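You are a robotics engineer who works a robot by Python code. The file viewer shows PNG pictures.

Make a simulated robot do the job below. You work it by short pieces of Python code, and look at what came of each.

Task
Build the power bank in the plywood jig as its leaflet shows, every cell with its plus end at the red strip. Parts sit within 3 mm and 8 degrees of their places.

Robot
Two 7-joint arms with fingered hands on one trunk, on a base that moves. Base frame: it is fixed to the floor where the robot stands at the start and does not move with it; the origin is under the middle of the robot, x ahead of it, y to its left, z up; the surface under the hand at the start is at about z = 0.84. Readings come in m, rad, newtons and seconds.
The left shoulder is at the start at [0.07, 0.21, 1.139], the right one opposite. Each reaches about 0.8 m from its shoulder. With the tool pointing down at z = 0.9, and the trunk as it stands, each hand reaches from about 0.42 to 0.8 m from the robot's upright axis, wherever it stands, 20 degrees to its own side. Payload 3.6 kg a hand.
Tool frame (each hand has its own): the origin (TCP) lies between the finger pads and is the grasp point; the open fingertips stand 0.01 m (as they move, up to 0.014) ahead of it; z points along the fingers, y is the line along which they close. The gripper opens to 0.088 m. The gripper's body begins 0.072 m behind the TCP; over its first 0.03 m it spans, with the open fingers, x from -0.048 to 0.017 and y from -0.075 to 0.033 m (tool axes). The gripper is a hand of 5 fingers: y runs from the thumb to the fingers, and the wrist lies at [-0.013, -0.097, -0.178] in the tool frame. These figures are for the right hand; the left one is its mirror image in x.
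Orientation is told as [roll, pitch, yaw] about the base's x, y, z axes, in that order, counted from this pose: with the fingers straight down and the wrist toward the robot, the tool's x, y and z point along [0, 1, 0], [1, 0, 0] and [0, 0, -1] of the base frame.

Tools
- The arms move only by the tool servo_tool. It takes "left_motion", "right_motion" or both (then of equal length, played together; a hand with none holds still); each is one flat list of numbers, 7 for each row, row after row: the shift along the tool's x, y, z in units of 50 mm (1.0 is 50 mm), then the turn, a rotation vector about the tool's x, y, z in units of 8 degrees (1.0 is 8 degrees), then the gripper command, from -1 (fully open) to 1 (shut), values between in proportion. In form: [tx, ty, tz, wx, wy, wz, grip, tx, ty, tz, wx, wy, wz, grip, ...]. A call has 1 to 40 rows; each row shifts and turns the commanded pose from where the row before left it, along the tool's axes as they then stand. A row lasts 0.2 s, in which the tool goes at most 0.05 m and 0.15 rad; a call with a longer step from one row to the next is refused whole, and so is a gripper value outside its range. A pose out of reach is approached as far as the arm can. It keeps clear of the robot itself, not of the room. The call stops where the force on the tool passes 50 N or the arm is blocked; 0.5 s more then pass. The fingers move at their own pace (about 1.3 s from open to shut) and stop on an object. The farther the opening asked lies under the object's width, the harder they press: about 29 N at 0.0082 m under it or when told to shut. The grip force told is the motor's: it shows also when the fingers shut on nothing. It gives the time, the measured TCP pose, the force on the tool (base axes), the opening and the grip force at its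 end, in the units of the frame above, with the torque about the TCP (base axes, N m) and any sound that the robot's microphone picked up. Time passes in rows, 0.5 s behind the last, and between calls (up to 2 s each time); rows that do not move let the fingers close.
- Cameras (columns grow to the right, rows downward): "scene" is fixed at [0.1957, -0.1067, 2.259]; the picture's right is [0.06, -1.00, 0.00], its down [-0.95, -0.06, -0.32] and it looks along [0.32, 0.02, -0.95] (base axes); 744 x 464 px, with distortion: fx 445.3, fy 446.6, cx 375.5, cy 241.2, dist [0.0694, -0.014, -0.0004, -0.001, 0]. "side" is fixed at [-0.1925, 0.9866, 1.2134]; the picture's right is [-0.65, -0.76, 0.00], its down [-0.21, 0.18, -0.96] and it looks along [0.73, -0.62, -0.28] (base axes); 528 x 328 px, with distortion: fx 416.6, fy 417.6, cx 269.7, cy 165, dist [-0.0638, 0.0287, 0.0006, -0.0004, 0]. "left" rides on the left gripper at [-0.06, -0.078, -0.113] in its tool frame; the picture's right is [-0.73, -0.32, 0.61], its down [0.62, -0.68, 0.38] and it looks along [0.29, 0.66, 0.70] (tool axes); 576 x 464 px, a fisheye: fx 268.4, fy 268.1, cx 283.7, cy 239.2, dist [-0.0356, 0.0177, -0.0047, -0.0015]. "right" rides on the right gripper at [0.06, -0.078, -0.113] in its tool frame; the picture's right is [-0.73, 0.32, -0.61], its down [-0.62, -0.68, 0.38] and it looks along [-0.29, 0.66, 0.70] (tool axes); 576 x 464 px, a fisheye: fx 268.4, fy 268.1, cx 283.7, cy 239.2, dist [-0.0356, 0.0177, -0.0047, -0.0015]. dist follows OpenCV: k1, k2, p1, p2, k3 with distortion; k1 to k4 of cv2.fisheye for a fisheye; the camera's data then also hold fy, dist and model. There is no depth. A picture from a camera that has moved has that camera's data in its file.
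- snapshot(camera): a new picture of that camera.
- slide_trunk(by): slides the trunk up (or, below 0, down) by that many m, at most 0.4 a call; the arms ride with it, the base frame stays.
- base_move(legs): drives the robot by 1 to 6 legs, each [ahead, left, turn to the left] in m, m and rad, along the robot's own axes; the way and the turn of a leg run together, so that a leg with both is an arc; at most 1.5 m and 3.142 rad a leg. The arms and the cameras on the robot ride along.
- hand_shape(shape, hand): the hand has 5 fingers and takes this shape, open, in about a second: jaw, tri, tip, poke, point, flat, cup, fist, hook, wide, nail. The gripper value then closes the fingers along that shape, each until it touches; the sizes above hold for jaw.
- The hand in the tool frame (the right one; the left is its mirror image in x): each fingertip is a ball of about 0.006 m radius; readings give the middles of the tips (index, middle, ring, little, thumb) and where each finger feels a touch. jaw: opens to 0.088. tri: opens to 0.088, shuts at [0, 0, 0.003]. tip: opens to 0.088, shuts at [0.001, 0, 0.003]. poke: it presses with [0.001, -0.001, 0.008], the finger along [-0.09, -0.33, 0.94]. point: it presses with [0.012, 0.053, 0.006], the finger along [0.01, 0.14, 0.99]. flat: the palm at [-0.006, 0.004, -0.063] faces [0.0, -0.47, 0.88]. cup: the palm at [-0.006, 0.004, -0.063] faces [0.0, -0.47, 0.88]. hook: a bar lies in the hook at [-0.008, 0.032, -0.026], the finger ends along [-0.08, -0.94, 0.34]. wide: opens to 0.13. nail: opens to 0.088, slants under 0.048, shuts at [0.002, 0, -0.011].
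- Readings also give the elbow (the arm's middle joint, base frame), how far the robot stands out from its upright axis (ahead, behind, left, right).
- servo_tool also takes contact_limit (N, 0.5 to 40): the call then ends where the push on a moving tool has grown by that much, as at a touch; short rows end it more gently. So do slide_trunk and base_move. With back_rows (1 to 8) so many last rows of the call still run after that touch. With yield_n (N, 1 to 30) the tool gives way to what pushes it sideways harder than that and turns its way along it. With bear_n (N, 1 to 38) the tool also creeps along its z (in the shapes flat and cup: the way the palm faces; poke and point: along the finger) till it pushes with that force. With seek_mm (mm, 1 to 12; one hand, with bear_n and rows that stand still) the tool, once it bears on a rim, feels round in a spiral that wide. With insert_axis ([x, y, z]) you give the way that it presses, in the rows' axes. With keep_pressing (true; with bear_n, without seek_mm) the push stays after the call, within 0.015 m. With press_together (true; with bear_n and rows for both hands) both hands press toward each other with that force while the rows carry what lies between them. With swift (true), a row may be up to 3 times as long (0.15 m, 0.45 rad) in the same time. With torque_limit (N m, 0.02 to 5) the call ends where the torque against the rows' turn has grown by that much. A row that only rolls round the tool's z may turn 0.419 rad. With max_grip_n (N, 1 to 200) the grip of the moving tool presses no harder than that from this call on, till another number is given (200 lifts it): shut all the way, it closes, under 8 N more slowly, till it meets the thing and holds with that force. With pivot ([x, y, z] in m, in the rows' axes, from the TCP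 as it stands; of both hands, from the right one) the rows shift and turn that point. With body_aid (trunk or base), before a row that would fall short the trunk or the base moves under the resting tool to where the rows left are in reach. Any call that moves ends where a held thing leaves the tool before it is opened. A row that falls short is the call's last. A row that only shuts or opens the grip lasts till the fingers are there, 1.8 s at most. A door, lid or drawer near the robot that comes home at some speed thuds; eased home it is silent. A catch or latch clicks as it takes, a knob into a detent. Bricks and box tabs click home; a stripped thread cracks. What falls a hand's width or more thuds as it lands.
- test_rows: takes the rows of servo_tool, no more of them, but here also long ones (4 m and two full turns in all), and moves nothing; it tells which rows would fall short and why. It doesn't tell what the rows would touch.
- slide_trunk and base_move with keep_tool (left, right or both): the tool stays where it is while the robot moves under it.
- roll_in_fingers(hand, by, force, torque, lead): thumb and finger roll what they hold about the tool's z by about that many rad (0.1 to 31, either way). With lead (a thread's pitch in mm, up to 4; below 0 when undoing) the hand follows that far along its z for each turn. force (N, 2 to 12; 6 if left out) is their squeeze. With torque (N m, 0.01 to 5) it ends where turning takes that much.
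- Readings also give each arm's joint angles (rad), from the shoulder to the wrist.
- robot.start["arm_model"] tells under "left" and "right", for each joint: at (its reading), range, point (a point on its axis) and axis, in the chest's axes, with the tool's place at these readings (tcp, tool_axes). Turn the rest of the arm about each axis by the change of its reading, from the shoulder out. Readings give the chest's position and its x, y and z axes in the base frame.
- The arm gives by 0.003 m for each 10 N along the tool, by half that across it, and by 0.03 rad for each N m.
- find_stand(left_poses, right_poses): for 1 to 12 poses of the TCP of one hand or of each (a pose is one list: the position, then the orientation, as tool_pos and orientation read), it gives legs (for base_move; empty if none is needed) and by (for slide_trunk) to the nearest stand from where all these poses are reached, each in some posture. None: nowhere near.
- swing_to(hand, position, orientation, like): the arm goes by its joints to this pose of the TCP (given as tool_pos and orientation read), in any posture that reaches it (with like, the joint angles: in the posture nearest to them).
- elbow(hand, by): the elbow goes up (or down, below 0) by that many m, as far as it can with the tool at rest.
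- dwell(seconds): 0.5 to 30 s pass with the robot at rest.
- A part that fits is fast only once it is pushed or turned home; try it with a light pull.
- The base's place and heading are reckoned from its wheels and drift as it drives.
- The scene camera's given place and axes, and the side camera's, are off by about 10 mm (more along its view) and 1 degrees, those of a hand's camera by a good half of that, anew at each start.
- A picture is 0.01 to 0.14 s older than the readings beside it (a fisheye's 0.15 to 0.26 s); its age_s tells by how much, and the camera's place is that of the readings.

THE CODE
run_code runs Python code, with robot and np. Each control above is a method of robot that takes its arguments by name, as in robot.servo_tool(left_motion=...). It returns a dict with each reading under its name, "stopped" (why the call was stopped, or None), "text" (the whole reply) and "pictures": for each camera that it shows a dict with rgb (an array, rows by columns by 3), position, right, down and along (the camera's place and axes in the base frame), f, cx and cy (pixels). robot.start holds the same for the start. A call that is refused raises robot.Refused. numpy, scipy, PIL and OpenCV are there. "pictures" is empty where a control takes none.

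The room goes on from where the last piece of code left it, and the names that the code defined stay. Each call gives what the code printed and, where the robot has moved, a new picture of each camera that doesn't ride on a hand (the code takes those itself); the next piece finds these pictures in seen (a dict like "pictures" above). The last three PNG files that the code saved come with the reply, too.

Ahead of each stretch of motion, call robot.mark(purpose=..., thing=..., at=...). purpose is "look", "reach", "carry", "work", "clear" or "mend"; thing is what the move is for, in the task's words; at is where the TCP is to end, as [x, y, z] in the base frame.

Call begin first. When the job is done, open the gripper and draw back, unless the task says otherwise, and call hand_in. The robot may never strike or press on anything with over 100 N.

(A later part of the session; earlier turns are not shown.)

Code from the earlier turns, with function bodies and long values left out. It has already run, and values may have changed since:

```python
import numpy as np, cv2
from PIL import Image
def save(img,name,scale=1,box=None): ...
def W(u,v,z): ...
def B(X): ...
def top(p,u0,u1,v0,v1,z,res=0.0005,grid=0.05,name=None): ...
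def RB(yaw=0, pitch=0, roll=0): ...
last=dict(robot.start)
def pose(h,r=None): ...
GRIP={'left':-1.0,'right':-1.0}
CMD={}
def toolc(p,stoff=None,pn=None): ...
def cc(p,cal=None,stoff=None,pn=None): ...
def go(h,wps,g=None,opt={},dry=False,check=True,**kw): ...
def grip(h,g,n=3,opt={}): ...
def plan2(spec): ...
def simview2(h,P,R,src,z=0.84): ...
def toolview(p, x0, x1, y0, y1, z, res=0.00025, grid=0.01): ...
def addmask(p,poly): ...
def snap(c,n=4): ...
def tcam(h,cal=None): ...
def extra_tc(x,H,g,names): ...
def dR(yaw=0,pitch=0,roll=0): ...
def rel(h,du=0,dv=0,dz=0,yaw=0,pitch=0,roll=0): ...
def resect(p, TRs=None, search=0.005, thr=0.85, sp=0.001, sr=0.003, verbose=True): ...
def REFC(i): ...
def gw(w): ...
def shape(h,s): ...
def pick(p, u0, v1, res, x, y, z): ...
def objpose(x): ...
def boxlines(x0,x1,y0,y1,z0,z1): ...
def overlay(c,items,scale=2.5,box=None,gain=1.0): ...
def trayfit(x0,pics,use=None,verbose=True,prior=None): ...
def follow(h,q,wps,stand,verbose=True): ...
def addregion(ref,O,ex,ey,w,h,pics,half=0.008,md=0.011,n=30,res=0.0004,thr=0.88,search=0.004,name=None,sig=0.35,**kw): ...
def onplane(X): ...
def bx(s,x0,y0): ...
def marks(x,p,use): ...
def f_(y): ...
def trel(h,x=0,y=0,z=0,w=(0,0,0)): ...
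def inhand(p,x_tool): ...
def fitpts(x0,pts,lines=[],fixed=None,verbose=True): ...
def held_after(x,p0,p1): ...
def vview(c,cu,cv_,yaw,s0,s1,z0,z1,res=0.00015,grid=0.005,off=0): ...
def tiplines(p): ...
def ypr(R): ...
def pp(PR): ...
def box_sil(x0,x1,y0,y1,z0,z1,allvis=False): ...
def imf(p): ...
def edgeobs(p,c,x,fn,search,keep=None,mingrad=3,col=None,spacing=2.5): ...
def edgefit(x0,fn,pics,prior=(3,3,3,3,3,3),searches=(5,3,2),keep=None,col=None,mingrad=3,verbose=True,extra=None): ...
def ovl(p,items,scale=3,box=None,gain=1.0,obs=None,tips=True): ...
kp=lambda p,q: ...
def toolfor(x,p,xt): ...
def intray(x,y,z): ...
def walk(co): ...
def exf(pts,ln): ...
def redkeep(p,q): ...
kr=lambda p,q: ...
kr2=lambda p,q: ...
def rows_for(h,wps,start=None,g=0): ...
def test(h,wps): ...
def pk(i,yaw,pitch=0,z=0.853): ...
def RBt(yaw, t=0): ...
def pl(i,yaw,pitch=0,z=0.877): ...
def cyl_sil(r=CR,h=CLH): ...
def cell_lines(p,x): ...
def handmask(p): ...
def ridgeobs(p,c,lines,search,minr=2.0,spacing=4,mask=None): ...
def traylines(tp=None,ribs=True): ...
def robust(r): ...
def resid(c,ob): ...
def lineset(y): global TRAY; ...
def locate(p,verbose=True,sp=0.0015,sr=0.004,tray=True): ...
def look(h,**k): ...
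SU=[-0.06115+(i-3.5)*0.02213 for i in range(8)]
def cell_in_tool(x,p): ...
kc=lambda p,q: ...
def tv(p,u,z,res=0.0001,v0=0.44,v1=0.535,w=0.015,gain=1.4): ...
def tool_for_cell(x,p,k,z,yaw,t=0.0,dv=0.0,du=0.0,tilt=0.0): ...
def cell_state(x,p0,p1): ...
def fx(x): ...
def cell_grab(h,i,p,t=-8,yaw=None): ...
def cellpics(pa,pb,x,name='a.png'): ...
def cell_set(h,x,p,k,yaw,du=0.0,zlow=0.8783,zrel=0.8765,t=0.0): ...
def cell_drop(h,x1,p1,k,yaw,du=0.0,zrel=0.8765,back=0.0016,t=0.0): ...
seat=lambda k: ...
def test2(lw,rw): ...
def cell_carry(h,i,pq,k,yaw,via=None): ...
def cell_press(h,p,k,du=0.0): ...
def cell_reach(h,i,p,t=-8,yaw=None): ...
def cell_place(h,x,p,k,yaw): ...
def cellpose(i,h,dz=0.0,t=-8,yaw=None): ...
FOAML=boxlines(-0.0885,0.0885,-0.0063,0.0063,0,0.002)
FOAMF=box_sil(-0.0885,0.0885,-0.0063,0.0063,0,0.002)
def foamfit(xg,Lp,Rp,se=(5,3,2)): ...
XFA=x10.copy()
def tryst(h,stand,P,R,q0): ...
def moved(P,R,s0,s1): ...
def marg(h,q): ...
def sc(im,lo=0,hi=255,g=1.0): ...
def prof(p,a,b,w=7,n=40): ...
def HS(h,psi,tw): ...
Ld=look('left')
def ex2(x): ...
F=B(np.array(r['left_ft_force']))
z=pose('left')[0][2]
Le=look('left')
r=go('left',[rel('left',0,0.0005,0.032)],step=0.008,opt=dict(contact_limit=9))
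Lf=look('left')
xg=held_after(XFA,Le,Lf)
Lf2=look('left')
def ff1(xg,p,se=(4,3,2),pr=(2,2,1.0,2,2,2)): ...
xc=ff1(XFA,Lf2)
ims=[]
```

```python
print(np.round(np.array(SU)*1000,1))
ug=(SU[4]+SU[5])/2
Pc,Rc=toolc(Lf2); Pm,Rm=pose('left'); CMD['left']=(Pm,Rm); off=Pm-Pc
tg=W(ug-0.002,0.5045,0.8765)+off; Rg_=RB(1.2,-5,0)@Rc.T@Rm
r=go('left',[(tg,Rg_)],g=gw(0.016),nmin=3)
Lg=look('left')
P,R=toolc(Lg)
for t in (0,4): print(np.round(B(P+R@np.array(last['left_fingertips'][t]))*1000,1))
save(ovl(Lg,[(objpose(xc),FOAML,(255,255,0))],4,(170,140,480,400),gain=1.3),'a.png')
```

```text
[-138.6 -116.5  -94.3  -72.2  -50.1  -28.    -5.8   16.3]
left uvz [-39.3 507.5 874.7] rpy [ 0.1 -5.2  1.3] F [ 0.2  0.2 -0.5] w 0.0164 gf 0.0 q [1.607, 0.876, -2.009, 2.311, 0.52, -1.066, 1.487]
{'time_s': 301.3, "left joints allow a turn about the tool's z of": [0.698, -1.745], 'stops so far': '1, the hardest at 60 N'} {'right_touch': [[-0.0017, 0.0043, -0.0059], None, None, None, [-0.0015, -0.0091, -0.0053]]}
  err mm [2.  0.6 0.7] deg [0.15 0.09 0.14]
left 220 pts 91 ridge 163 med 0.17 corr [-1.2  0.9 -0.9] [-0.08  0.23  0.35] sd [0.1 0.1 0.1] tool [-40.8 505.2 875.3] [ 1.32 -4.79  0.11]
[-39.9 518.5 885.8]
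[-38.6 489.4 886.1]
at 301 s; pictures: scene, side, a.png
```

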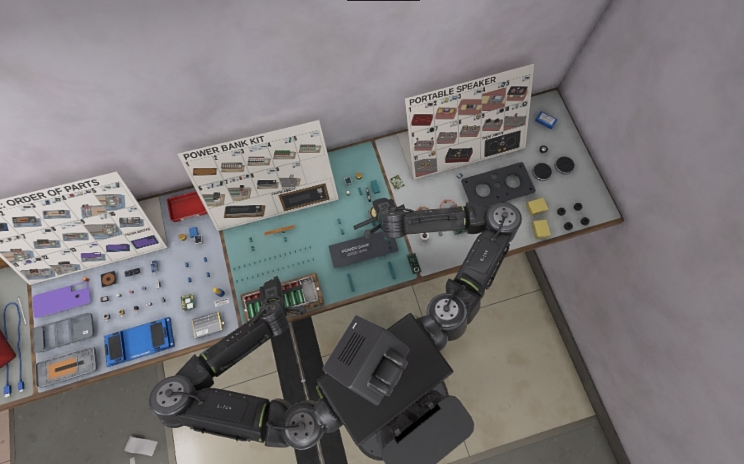

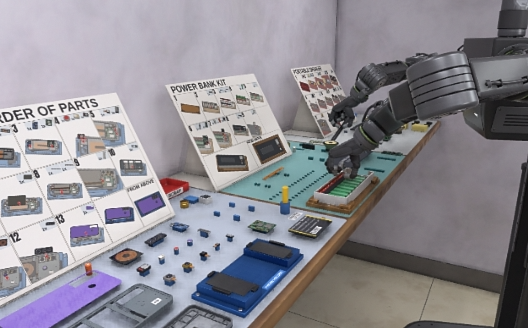

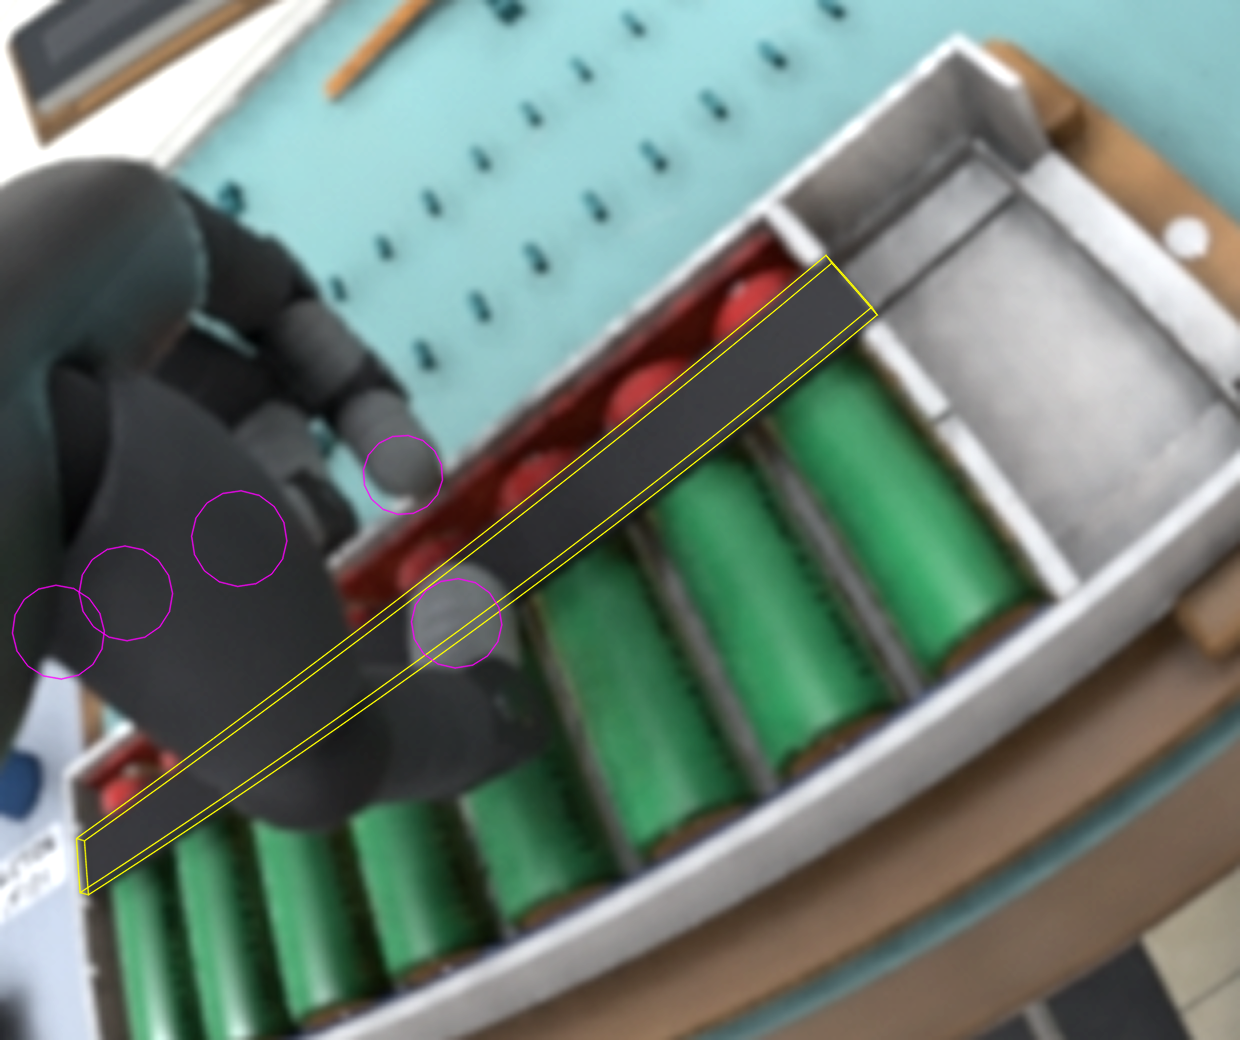

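```python
CMD['left']=pose('left')
r=go('left',[rel('left',0.0,-0.0015,-0.009)],opt=dict(contact_limit=3),step=0.005)
r=grip('left',GRIP['left'],3,dict(bear_n=2.5))
F=B(np.array(r['left_ft_force'])); z=pose('left')[0][2]
if F[2]>1.2 and z<0.8665:
    r=grip('left',1,3,dict(bear_n=2,max_grip_n=6))
CMD['left']=pose('left')
Lh=look('left')
P,R=toolc(Lh)
for t in (0,4): print(np.round(B(P+R@np.array(last['left_fingertips'][t]))*1000,1), np.round(B(P+R@np.array(r['left_touch'][t]))*1000,1) if r.get('left_touch') and r['left_touch'][t] else None)
xd=ff1(xc,Lh)
save(ovl(Lh,[(objpose(xd),FOAML,(255,255,0))],4,(170,140,480,400),gain=1.3),'a.png')
```

```text
left uvz [-40.  505.9 865.9] rpy [ 0.1 -5.2  1.1] F [0.3 1.4 0.3] w 0.0164 gf 0.1 q [1.58, 0.88, -2.014, 2.306, 0.485, -1.063, 1.496]
{'time_s': 302.4, "left joints allow a turn about the tool's z of": [0.873, -1.745], 'stops so far': '1, the hardest at 60 N'} {'right_touch': [[-0.0007, 0.0059, -0.0057], None, None, None, [-0.0025, -0.0088, -0.0053]]}
  err mm [-0.7 -0.2  0.2] deg [ 0.   -0.06 -0.12]
left uvz [-39.7 505.6 864.2] rpy [ 0.1 -5.2  1.1] F [-0.8 -0.5  1.1] w 0.0166 gf 0.0 q [1.573, 0.88, -2.016, 2.302, 0.478, -1.061, 1.497]
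{'time_s': 303.4, "left joints allow a turn about the tool's z of": [0.873, -1.745], 'stops so far': '1, the hardest at 60 N'} {'left_mean force': [-0.15, 0.1, 0.07], 'left_touch': [[-0.0018, 0.0227, -0.0067], None, None, None, [-0.0071, -0.0114, -0.0066]], 'right_mean force': [-0.3, 0.06, 0.03], 'right_touch': [[-0.002, 0.0046, -0.0051], None, None, None, [-0.0007, -0.0091, -0.0051]]}
  tips [[-0.0012, 0.0141, -0.0093], [0.0072, -0.0037, -0.0397], [0.0212, -0.0056, -0.0477], [0.0301, -0.0076, -0.0526], [-0.0018, -0.015, -0.0124]]
left 221 pts 90 ridge 166 med 0.18 corr [-1.4 -1.3 -0.7] [-0.05 -0.02  0.17] sd [0.1 0.1 0.1] tool [-41.6 502.7 864.4] [ 1.21 -5.13  0.06]
[-40.7 516.  874.9] [-40.3 524.8 873.1]
[-39.5 486.7 875.4] [-34.3 490.9 869.9]
fit [-59.81 503.25 871.99  -3.03   0.59   1.41] sd [0.23 0.68 0.72 1.03 0.55 0.53] n [105] med 0.24
[array([-148.3,  501.1,  872.9]), array([ 28.7, 505.4, 871.1])]
at 303 s; pictures: scene, side, a.png
```

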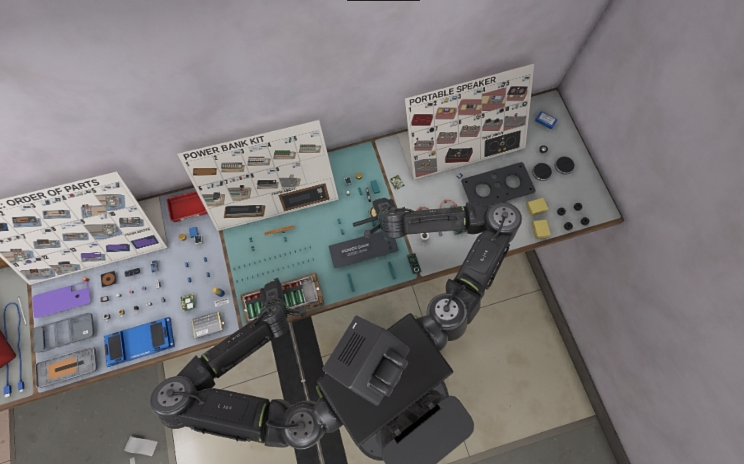

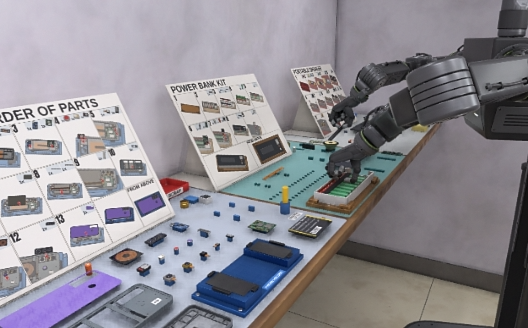

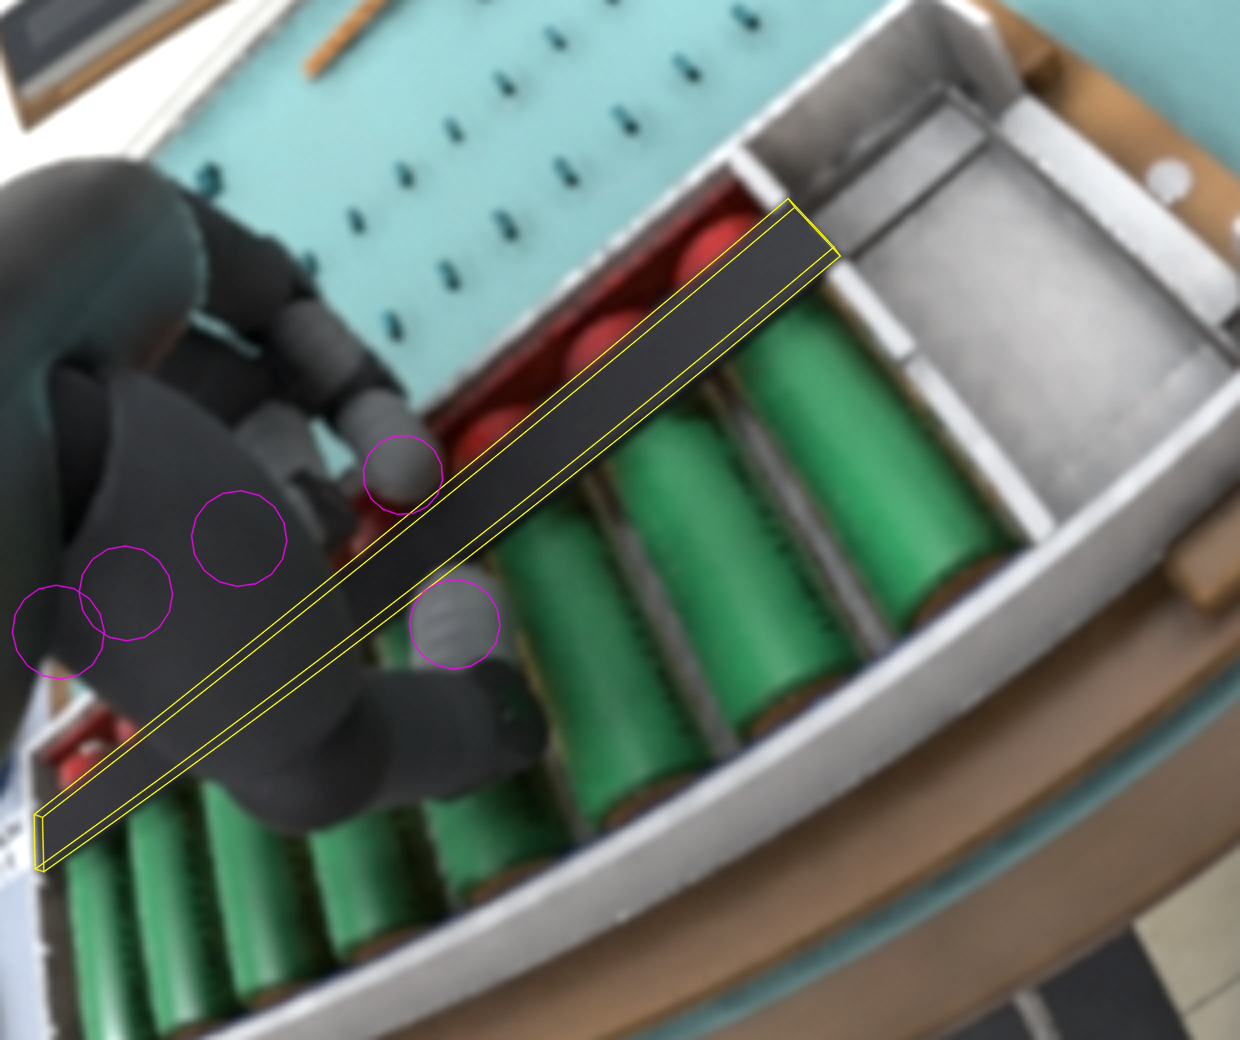

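```python
r=go('left',[rel('left',0.0,0.002,0.0)],g=1,nmin=3,opt=dict(max_grip_n=6))
r=grip('left',1,2)
CMD['left']=pose('left')
Li=look('left')
P,R=toolc(Li)
for t in (0,4): print(np.round(B(P+R@np.array(last['left_fingertips'][t]))*1000,1), np.round(B(P+R@np.array(r['left_touch'][t]))*1000,1) if r.get('left_touch') and r['left_touch'][t] else None)
xd=ff1(xc,Li)
save(ovl(Li,[(objpose(xd),FOAML,(255,255,0))],4,(170,140,480,400),gain=1.3),'a.png')
```

```text
left uvz [-39.7 507.8 864.6] rpy [ 0.1 -5.2  1.1] F [ 1.4 -1.1  2.4] w 0.0114 gf 4.8 q [1.574, 0.876, -2.014, 2.293, 0.483, -1.054, 1.494]
{'time_s': 304.9, "left joints allow a turn about the tool's z of": [0.873, -1.745], 'stops so far': '1, the hardest at 60 N'} {'left_touch': [[-0.0011, 0.007, -0.0065], None, None, None, [-0.0017, -0.0075, -0.0083]], 'right_touch': [[-0.0007, 0.006, -0.0052], None, None, None, [-0.0006, -0.0097, -0.0048]]}
  err mm [-0.   0.2  0.4] deg [-0.    0.   -0.06]
left uvz [-39.9 508.  864.6] rpy [ 0.1 -5.2  1.1] F [ 2.2 -1.6  1.8] w 0.0113 gf 5.3 q [1.574, 0.876, -2.014, 2.293, 0.483, -1.056, 1.492]
{'time_s': 305.4, "left joints allow a turn about the tool's z of": [0.873, -1.745], 'stops so far': '1, the hardest at 60 N'} {'left_mean force': [-1.55, -2.26, 2.31], 'left_touch': [[-0.0005, 0.0068, -0.0069], None, None, None, [-0.0024, -0.0074, -0.0094]], 'right_mean force': [-0.07, -0.07, 0.0], 'right_touch': [[-0.0012, 0.0051, -0.0043], None, None, None, [-0.0011, -0.0098, -0.0045]]}
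  tips [[-0.002, 0.0117, -0.0107], [0.0071, -0.0025, -0.0481], [0.0211, -0.0054, -0.0529], [0.0311, -0.0068, -0.0573], [-0.0016, -0.0119, -0.0123]]
left 222 pts 90 ridge 167 med 0.18 corr [-1.5 -1.  -0. ] [-0.05  0.08  0.2 ] sd [0.1 0.1 0.1] tool [-41.4 504.6 864.2] [ 1.19 -5.15  0.07]
[-39.6 515.3 875.9] [-41.  510.8 871.7]
[-39.5 491.7 875.4] [-38.8 496.5 872.9]
fit [-59.74 503.29 872.09  -2.71   0.6    1.35] sd [0.23 0.67 0.72 1.09 0.54 0.52] n [104] med 0.26
[array([-148.2,  501.2,  873. ]), array([ 28.7, 505.4, 871.2])]
at 305 s; pictures: scene, side, a.png
```

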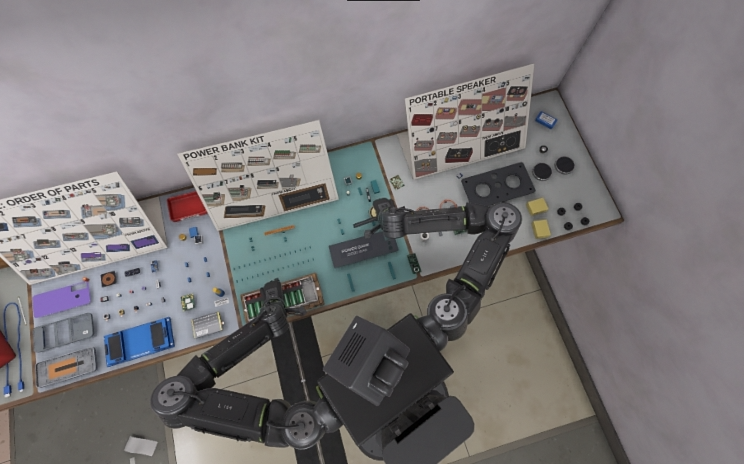

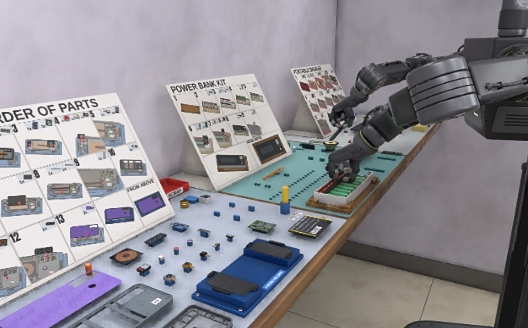

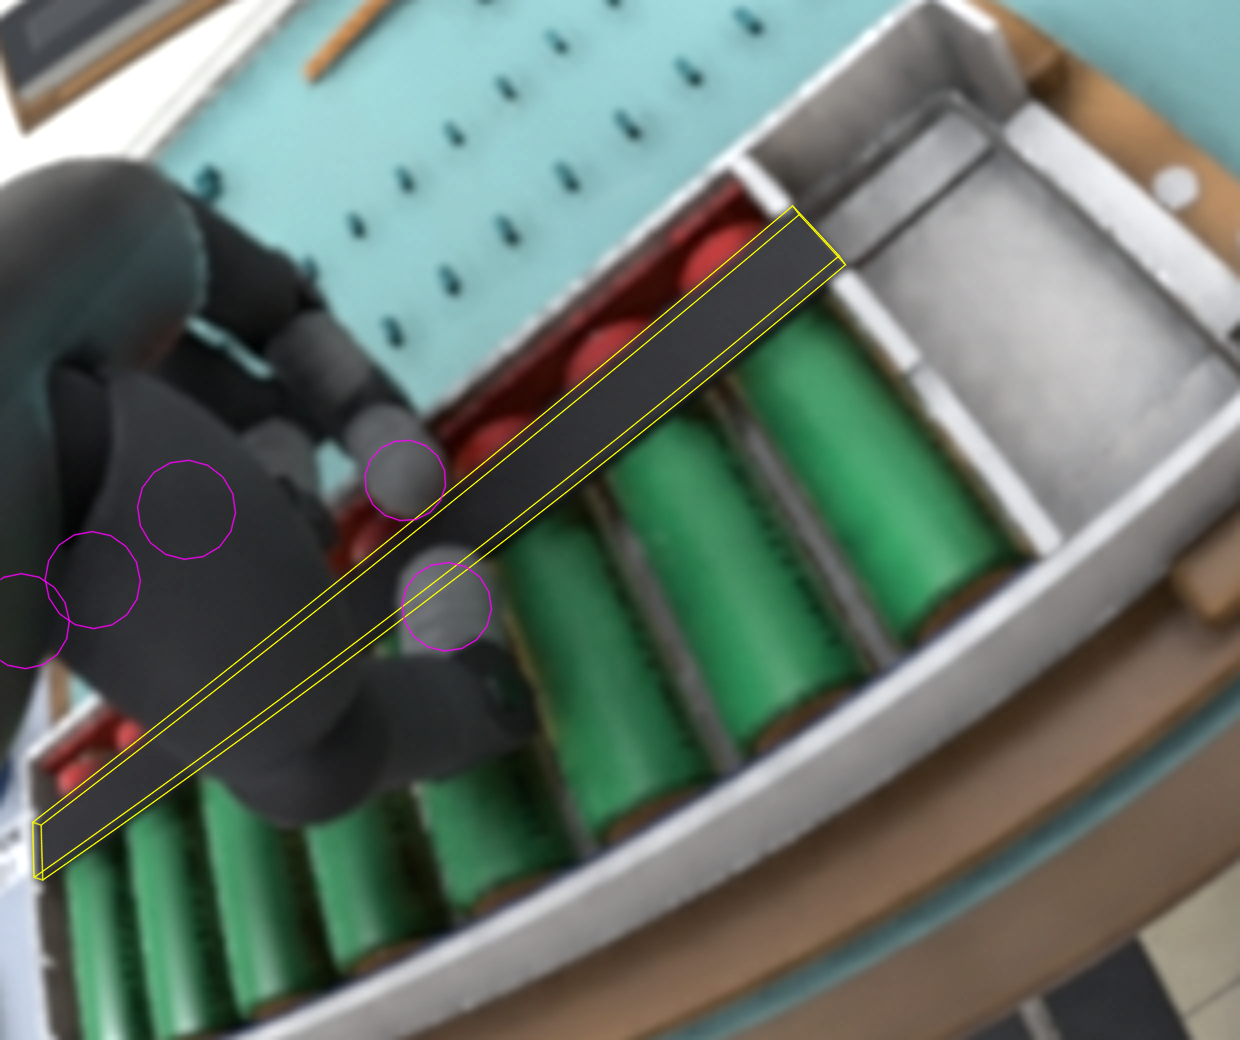

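```python
r=go('left',[rel('left',0,0,0.045)],step=0.008)
print(r['left_fingertips'])
Lj=look('left')
xg=held_after(xd,Li,Lj); print(fx(xg))
save(ovl(Lj,[(objpose(xg),FOAML,(255,255,0))],4,(150,140,480,400),gain=1.3),'a.png')
```

```text
STOPPED stopped in row 4 (left hand): the held thing left the tool; the commanded pose is now the measured one
left uvz [-41.7 507.5 873.1] rpy [-0.  -5.1  1.2] F [ 0.7 -0.1 -0.1] w 0.0043 gf 6.0 q [1.588, 0.885, -1.995, 2.306, 0.517, -1.065, 1.473]
{'time_s': 306.6, "left joints allow a turn about the tool's z of": [0.873, -1.745], 'stops so far': '1, the hardest at 60 N', 'stopped in row 4 (left hand)': 'the held thing left the tool; the commanded pose is now the measured one'} {'right_touch': [[-0.0012, 0.0048, -0.0048], None, None, None, [-0.001, -0.0086, -0.0052]]}
  err mm [ -1.9  -0.5 -36.5] deg [-0.06 -0.06  0.11]
[[-0.0024, 0.0062, -0.0125], [0.0073, -0.0022, -0.0489], [0.0207, -0.0041, -0.0547], [0.0313, -0.0053, -0.0579], [-0.0023, -0.0059, -0.0135]]
left 223 pts 93 ridge 165 med 0.16 corr [-1.3 -1.2  3.3] [0.02 0.03 0.18] sd [0.1 0.1 0.1] tool [-41.8 505.2 875.2] [ 1.22 -5.06  0.09]
[-60.2 503.8 883.1  -2.8   0.6   1.4]
at 307 s; pictures: scene, side, a.png
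```

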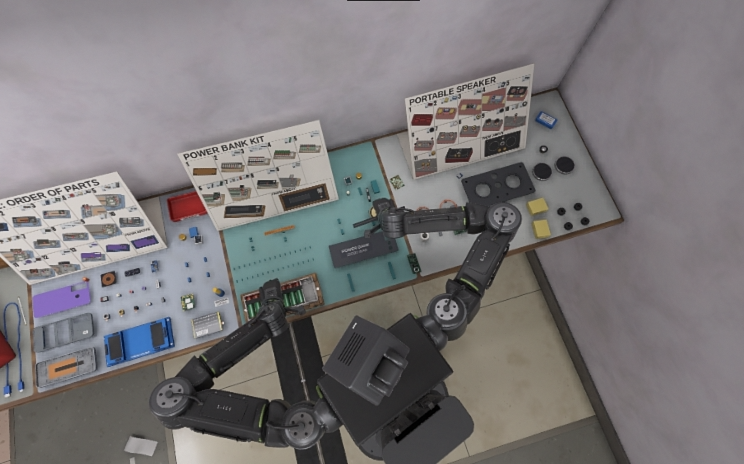

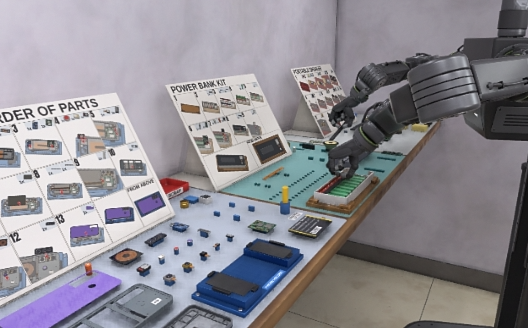

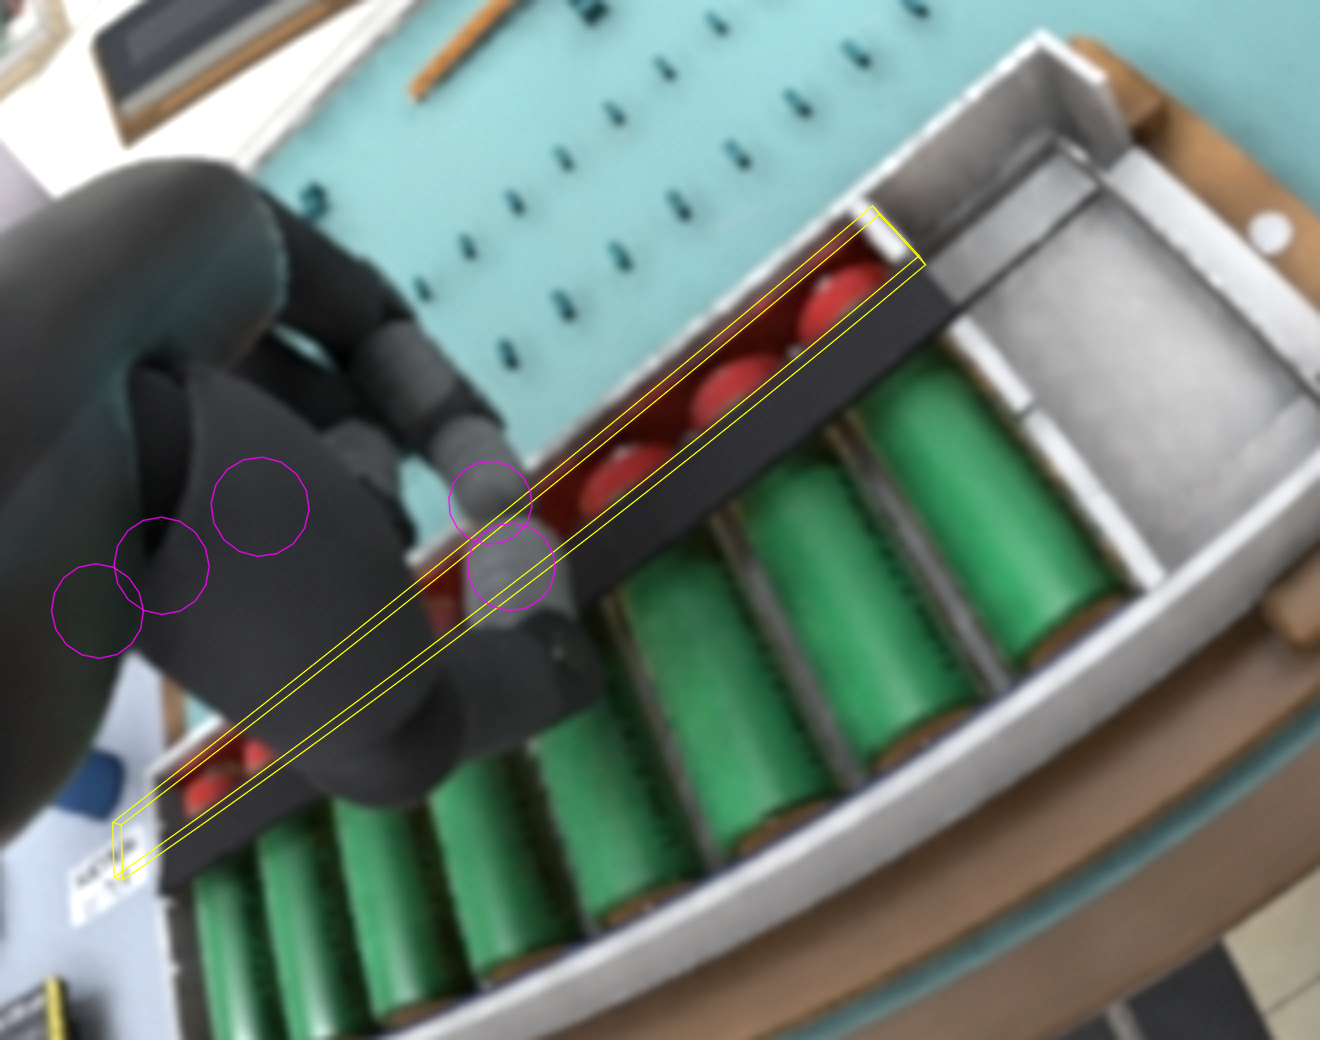

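```python
xe=ff1(xd,Lj); xe=ff1(xd,Lg)
ims=[]
for p in (Ld,Lg,Lj):
    top(cc(p),-0.17,0.05,0.48,0.535,0.8737,0.00018,0.01,'t.png'); ims.append(np.array(Image.open('t.png').convert('RGB')))
save(sc(np.vstack(ims),0,200,0.8),'a.png',1)
print(r['text'])
```

```text
fit [-59.86 503.83 870.8  -10.55   1.79   2.19] sd [0.27 0.65 0.77 1.01 0.63 0.54] n [103] med 0.32
[array([-148.3,  500.4,  873.6]), array([ 28.5, 507.2, 868. ])]
fit [-59.73 503.07 872.12  -2.3    0.55   1.39] sd [0.22 0.61 0.74 1.16 0.56 0.48] n [104] med 0.27
[array([-148.2,  500.9,  873. ]), array([ 28.7, 505.2, 871.3])]
time_s: 306.6
left_tool_pos: [0.4626, 0.2128, 0.8731]
left_orientation: [0.0, -0.089, 0.37]
left_ft_force: [0.1, -0.7, -0.1]
left_wrist_torque: [-0.03, -0.04, -0.05]
left_width: 0.0043
left_finger_force: 6.0
left_shape: nail
left_fingertips: [[-0.0024, 0.0062, -0.0125], [0.0073, -0.0022, -0.0489], [0.0207, -0.0041, -0.0547], [0.0313, -0.0053, -0.0579], [-0.0023, -0.0059, -0.0135]]
left_joint angles: [1.588, 0.885, -1.995, 2.306, 0.517, -1.065, 1.473]
left_elbow: [0.1351, 0.3545, 1.1388]
right_tool_pos: [0.7191, -0.0881, 0.9218]
right_orientation: [0.002, -0.001, 0.348]
right_ft_force: [0.3, 0.1, 0.3]
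right_wrist_torque: [0.0, 0.0, 0.02]
right_width: 0.0088
right_finger_force: 5.0
right_shape: nail
right_fingertips: [[0.003, 0.0095, -0.0097], [-0.0072, -0.0026, -0.0486], [-0.0213, -0.0041, -0.0536], [-0.0308, -0.0048, -0.0581], [0.0012, -0.0125, -0.0114]]
right_touch: [[-0.0012, 0.0048, -0.0048], -, -, -, [-0.001, -0.0086, -0.0052]]
right_joint angles: [1.281, 1.265, -1.422, 2.297, 0.78, -1.412, 1.428]
right_elbow: [0.6427, -0.4267, 1.1153]
left joints allow a turn about the tool's z of: [0.873, -1.745]
trunk travel left (down, up): [-0.682, 0.258]
robot x, y, heading: [0.1874, -0.1573, 0.679]
stands out: [0.505, 0.267, 0.502, 0.56]
chest position: [0.1874, -0.1574, 1.1466]
chest axes: [[0.7772, 0.6293, -0.0024], [-0.6293, 0.7772, 0.0003], [0.002, 0.0013, 1.0]]
stops so far: 1, the hardest at 60 N
stopped in row 4 (left hand): the held thing left the tool; the commanded pose is now the measured one
at 307 s; pictures: t.png, a.png
```

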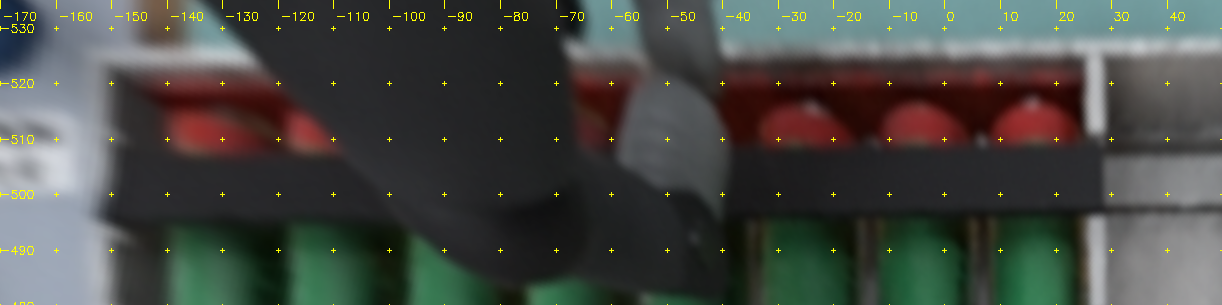

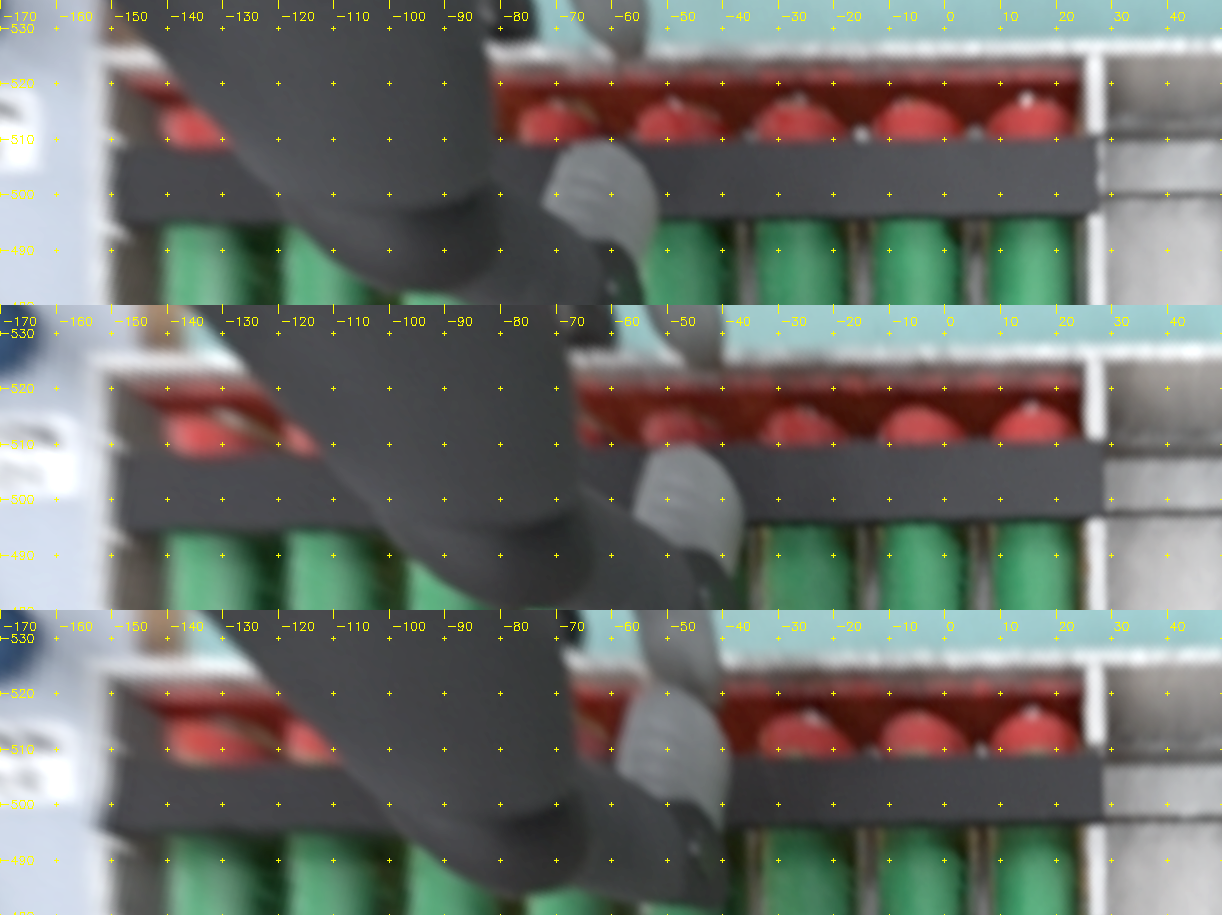

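```python
Lj2=look('left',) 
xq=xd.copy(); xq[3]=-11; xq[2]=0.873; xq[1]-=0.001
xe=edgefit(xq,FOAMF,[Lj2],prior=(2,2,0.5,6,0.4,2),searches=(3,2),keep=lambda p,q:(q[0]>0.035) or q[0]<-0.06)
O,R=objpose(xe)
for s in(-1,1):
    print([np.round(B(O+R@np.array([s*0.0885,t*0.0063,0]))*1000,1) for t in(-1,1)])
save(sc(Lj2['rgb'],0,170,0.8),'a.png',10,(310,190,420,290))
save(sc(Lj2['rgb'],0,170,0.8),'b.png',12,(170,310,260,390))
save(sc(seen['side']['rgb'],0,230,0.8),'c.png',14,(305,165,375,210))
```

```text
left 224 pts 92 ridge 165 med 0.16 corr [-1.3 -1.2  3.3] [0.02 0.03 0.18] sd [0.1 0.1 0.1] tool [-41.8 505.2 875.2] [ 1.22 -5.06  0.09]
fit [-59.95 502.2  872.82 -14.23   0.48   1.07] sd [0.27 0.36 0.42 0.83 0.31 0.27] n [94] med 0.15
[array([-148.3,  494.4,  875.1]), array([-148.6,  506.6,  872. ])]
[array([ 28.7, 497.8, 873.6]), array([ 28.4, 510. , 870.5])]
at 307 s; pictures: a.png, b.png, c.png
```

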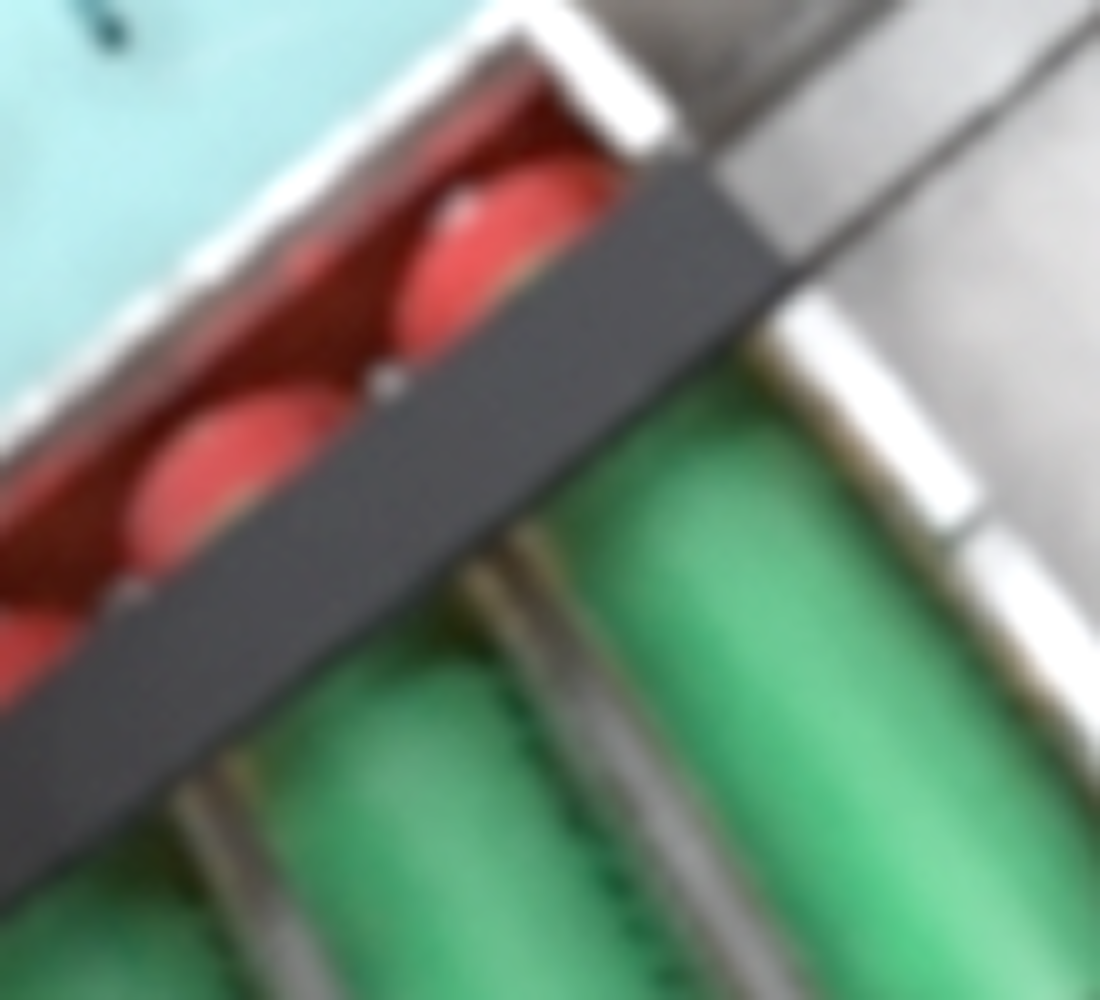

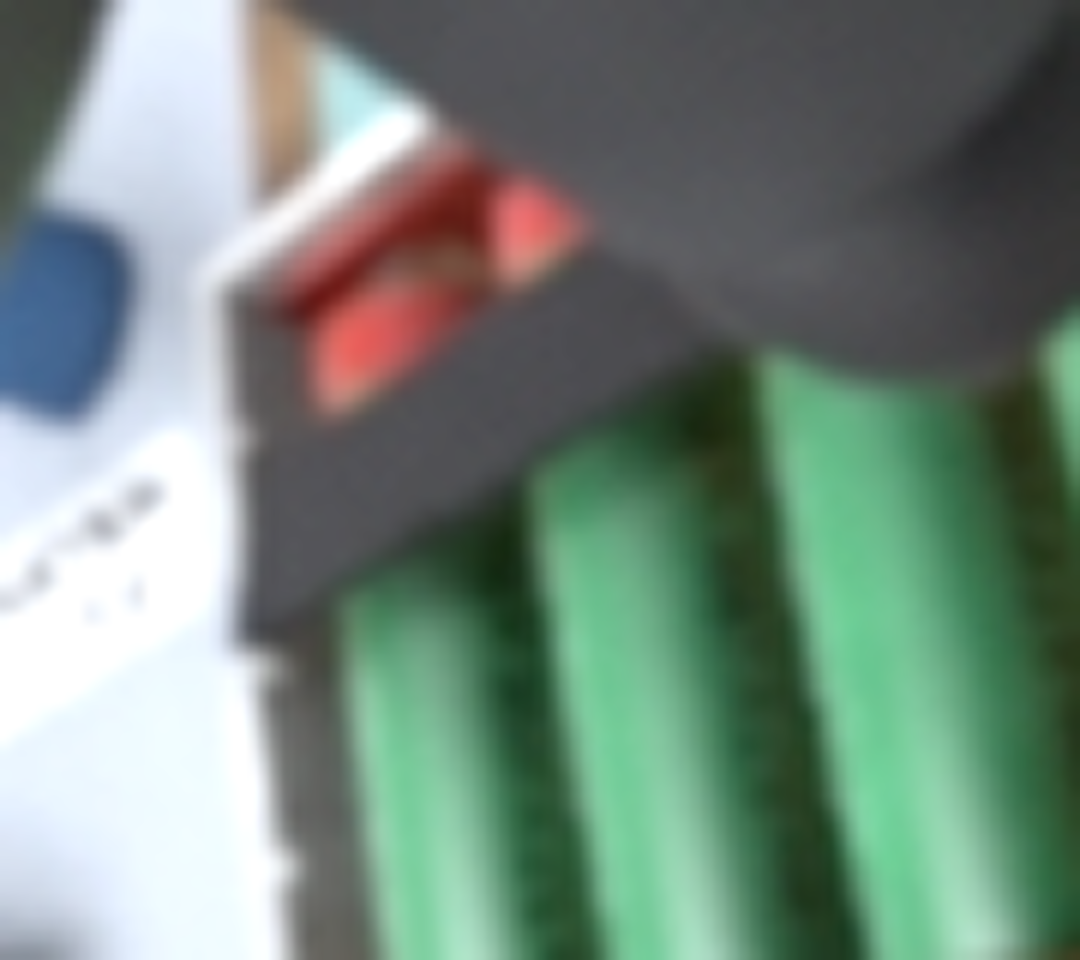

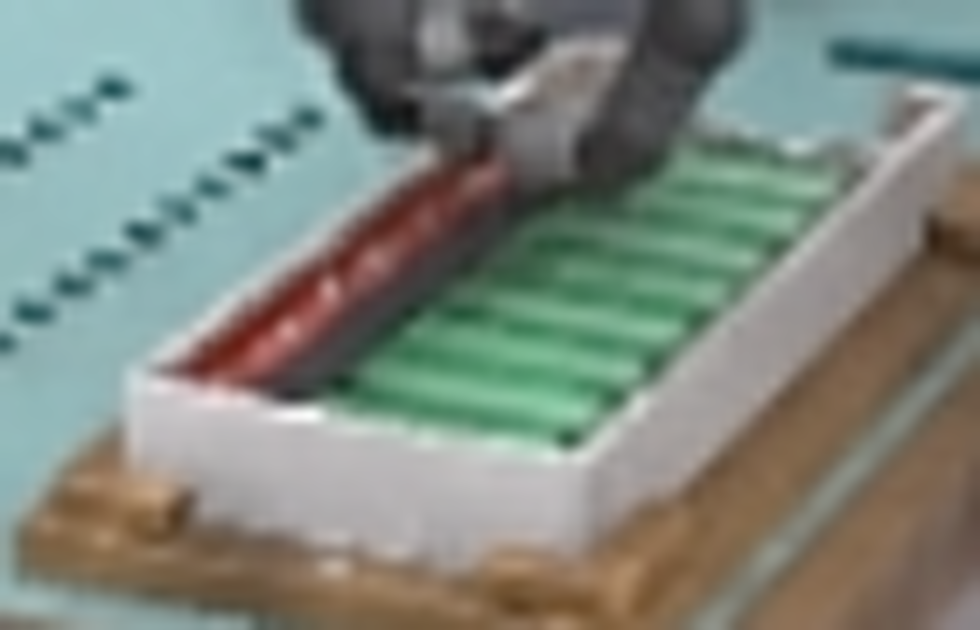

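```python
Pc,Rc=toolc(Lj2); Pm,Rm=pose('left'); CMD['left']=(Pm,Rm)
print(pp((Pm,Rm)))
r=grip('left',gw(0.017),1)
Pm,Rm=pose('left'); CMD['left']=(Pm,Rm)
r=go('left',[rel('left',-0.0008,-0.003,-0.0075)],opt=dict(contact_limit=3),step=0.005)
r=grip('left',GRIP['left'],3,dict(bear_n=2.5))
CMD['left']=pose('left')
Lk=look('left')
P,R=toolc(Lk)
for t in (0,4): print(np.round(B(P+R@np.array(last['left_fingertips'][t]))*1000,1), np.round(B(P+R@np.array(r['left_touch'][t]))*1000,1) if r.get('left_touch') and r['left_touch'][t] else None)
save(ovl(Lk,[(objpose(xe),FOAML,(255,255,0))],4,(170,140,480,400),gain=1.3),'a.png')
```

```text
(array([-41.7, 507.5, 873.1]), array([ 1.2, -5.1, -0. ]))
left uvz [-41.4 507.5 873. ] rpy [ 0.1 -5.2  1.2] F [ 0.2 -0.1 -0.2] w 0.0172 gf 0.1 q [1.588, 0.885, -1.995, 2.306, 0.515, -1.065, 1.475]
{'time_s': 307.9, "left joints allow a turn about the tool's z of": [0.873, -1.745], 'stops so far': '1, the hardest at 60 N'} {'left_mean force': [0.14, -0.1, -0.18], 'right_mean force': [-0.01, 0.01, 0.25], 'right_touch': [[-0.0013, 0.0048, -0.0053], None, None, None, [-0.001, -0.0096, -0.0051]]}
  tips [[-0.0021, 0.0139, -0.0096], [0.0077, -0.0029, -0.04], [0.0214, -0.0059, -0.0476], [0.0301, -0.0069, -0.0521], [-0.0027, -0.0148, -0.0102]]
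left uvz [-41.4 502.8 866.4] rpy [ 0.1 -5.   1.2] F [ 1.  -0.2 -0.4] w 0.0172 gf 0.1 q [1.567, 0.89, -2.0, 2.309, 0.487, -1.065, 1.484]
{'time_s': 308.8, "left joints allow a turn about the tool's z of": [0.873, -1.571], 'stops so far': '1, the hardest at 60 N'} {'right_touch': [[-0.0012, 0.0051, -0.0051], None, None, None, [-0.0015, -0.0082, -0.005]]}
  err mm [ 0.8 -1.7  0.9] deg [-0.12  0.05  0.01]
left uvz [-43.1 504.  863.9] rpy [ 0.1 -5.2  1.2] F [ 0.9  0.5 -0.1] w 0.017 gf 0.0 q [1.562, 0.892, -2.002, 2.306, 0.478, -1.061, 1.484]
{'time_s': 309.6, "left joints allow a turn about the tool's z of": [0.873, -1.571], 'stops so far': '1, the hardest at 60 N'} {'left_mean force': [0.12, -0.19, 0.03], 'left_touch': [None, None, None, None, [0.0014, -0.018, -0.005]], 'right_mean force': [0.02, 0.0, 0.07], 'right_touch': [[-0.0011, 0.0038, -0.006], None, None, None, [-0.0021, -0.0097, -0.0039]]}
  tips [[-0.0021, 0.0139, -0.0096], [0.0077, -0.0029, -0.04], [0.0214, -0.0059, -0.0476], [0.0301, -0.0069, -0.0521], [-0.0027, -0.0148, -0.0102]]
left 225 pts 89 ridge 166 med 0.18 corr [-1.6 -0.6  0.1] [-0.03  0.02  0.35] sd [0.1 0.1 0.1] tool [-42.9 501.4 864.7] [ 1.21 -5.13  0.05]
[-41.1 514.4 875.6] None
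[-39.9 485.8 873.6] [-43.9 483.  868.1]
at 310 s; pictures: scene, side, a.png
```

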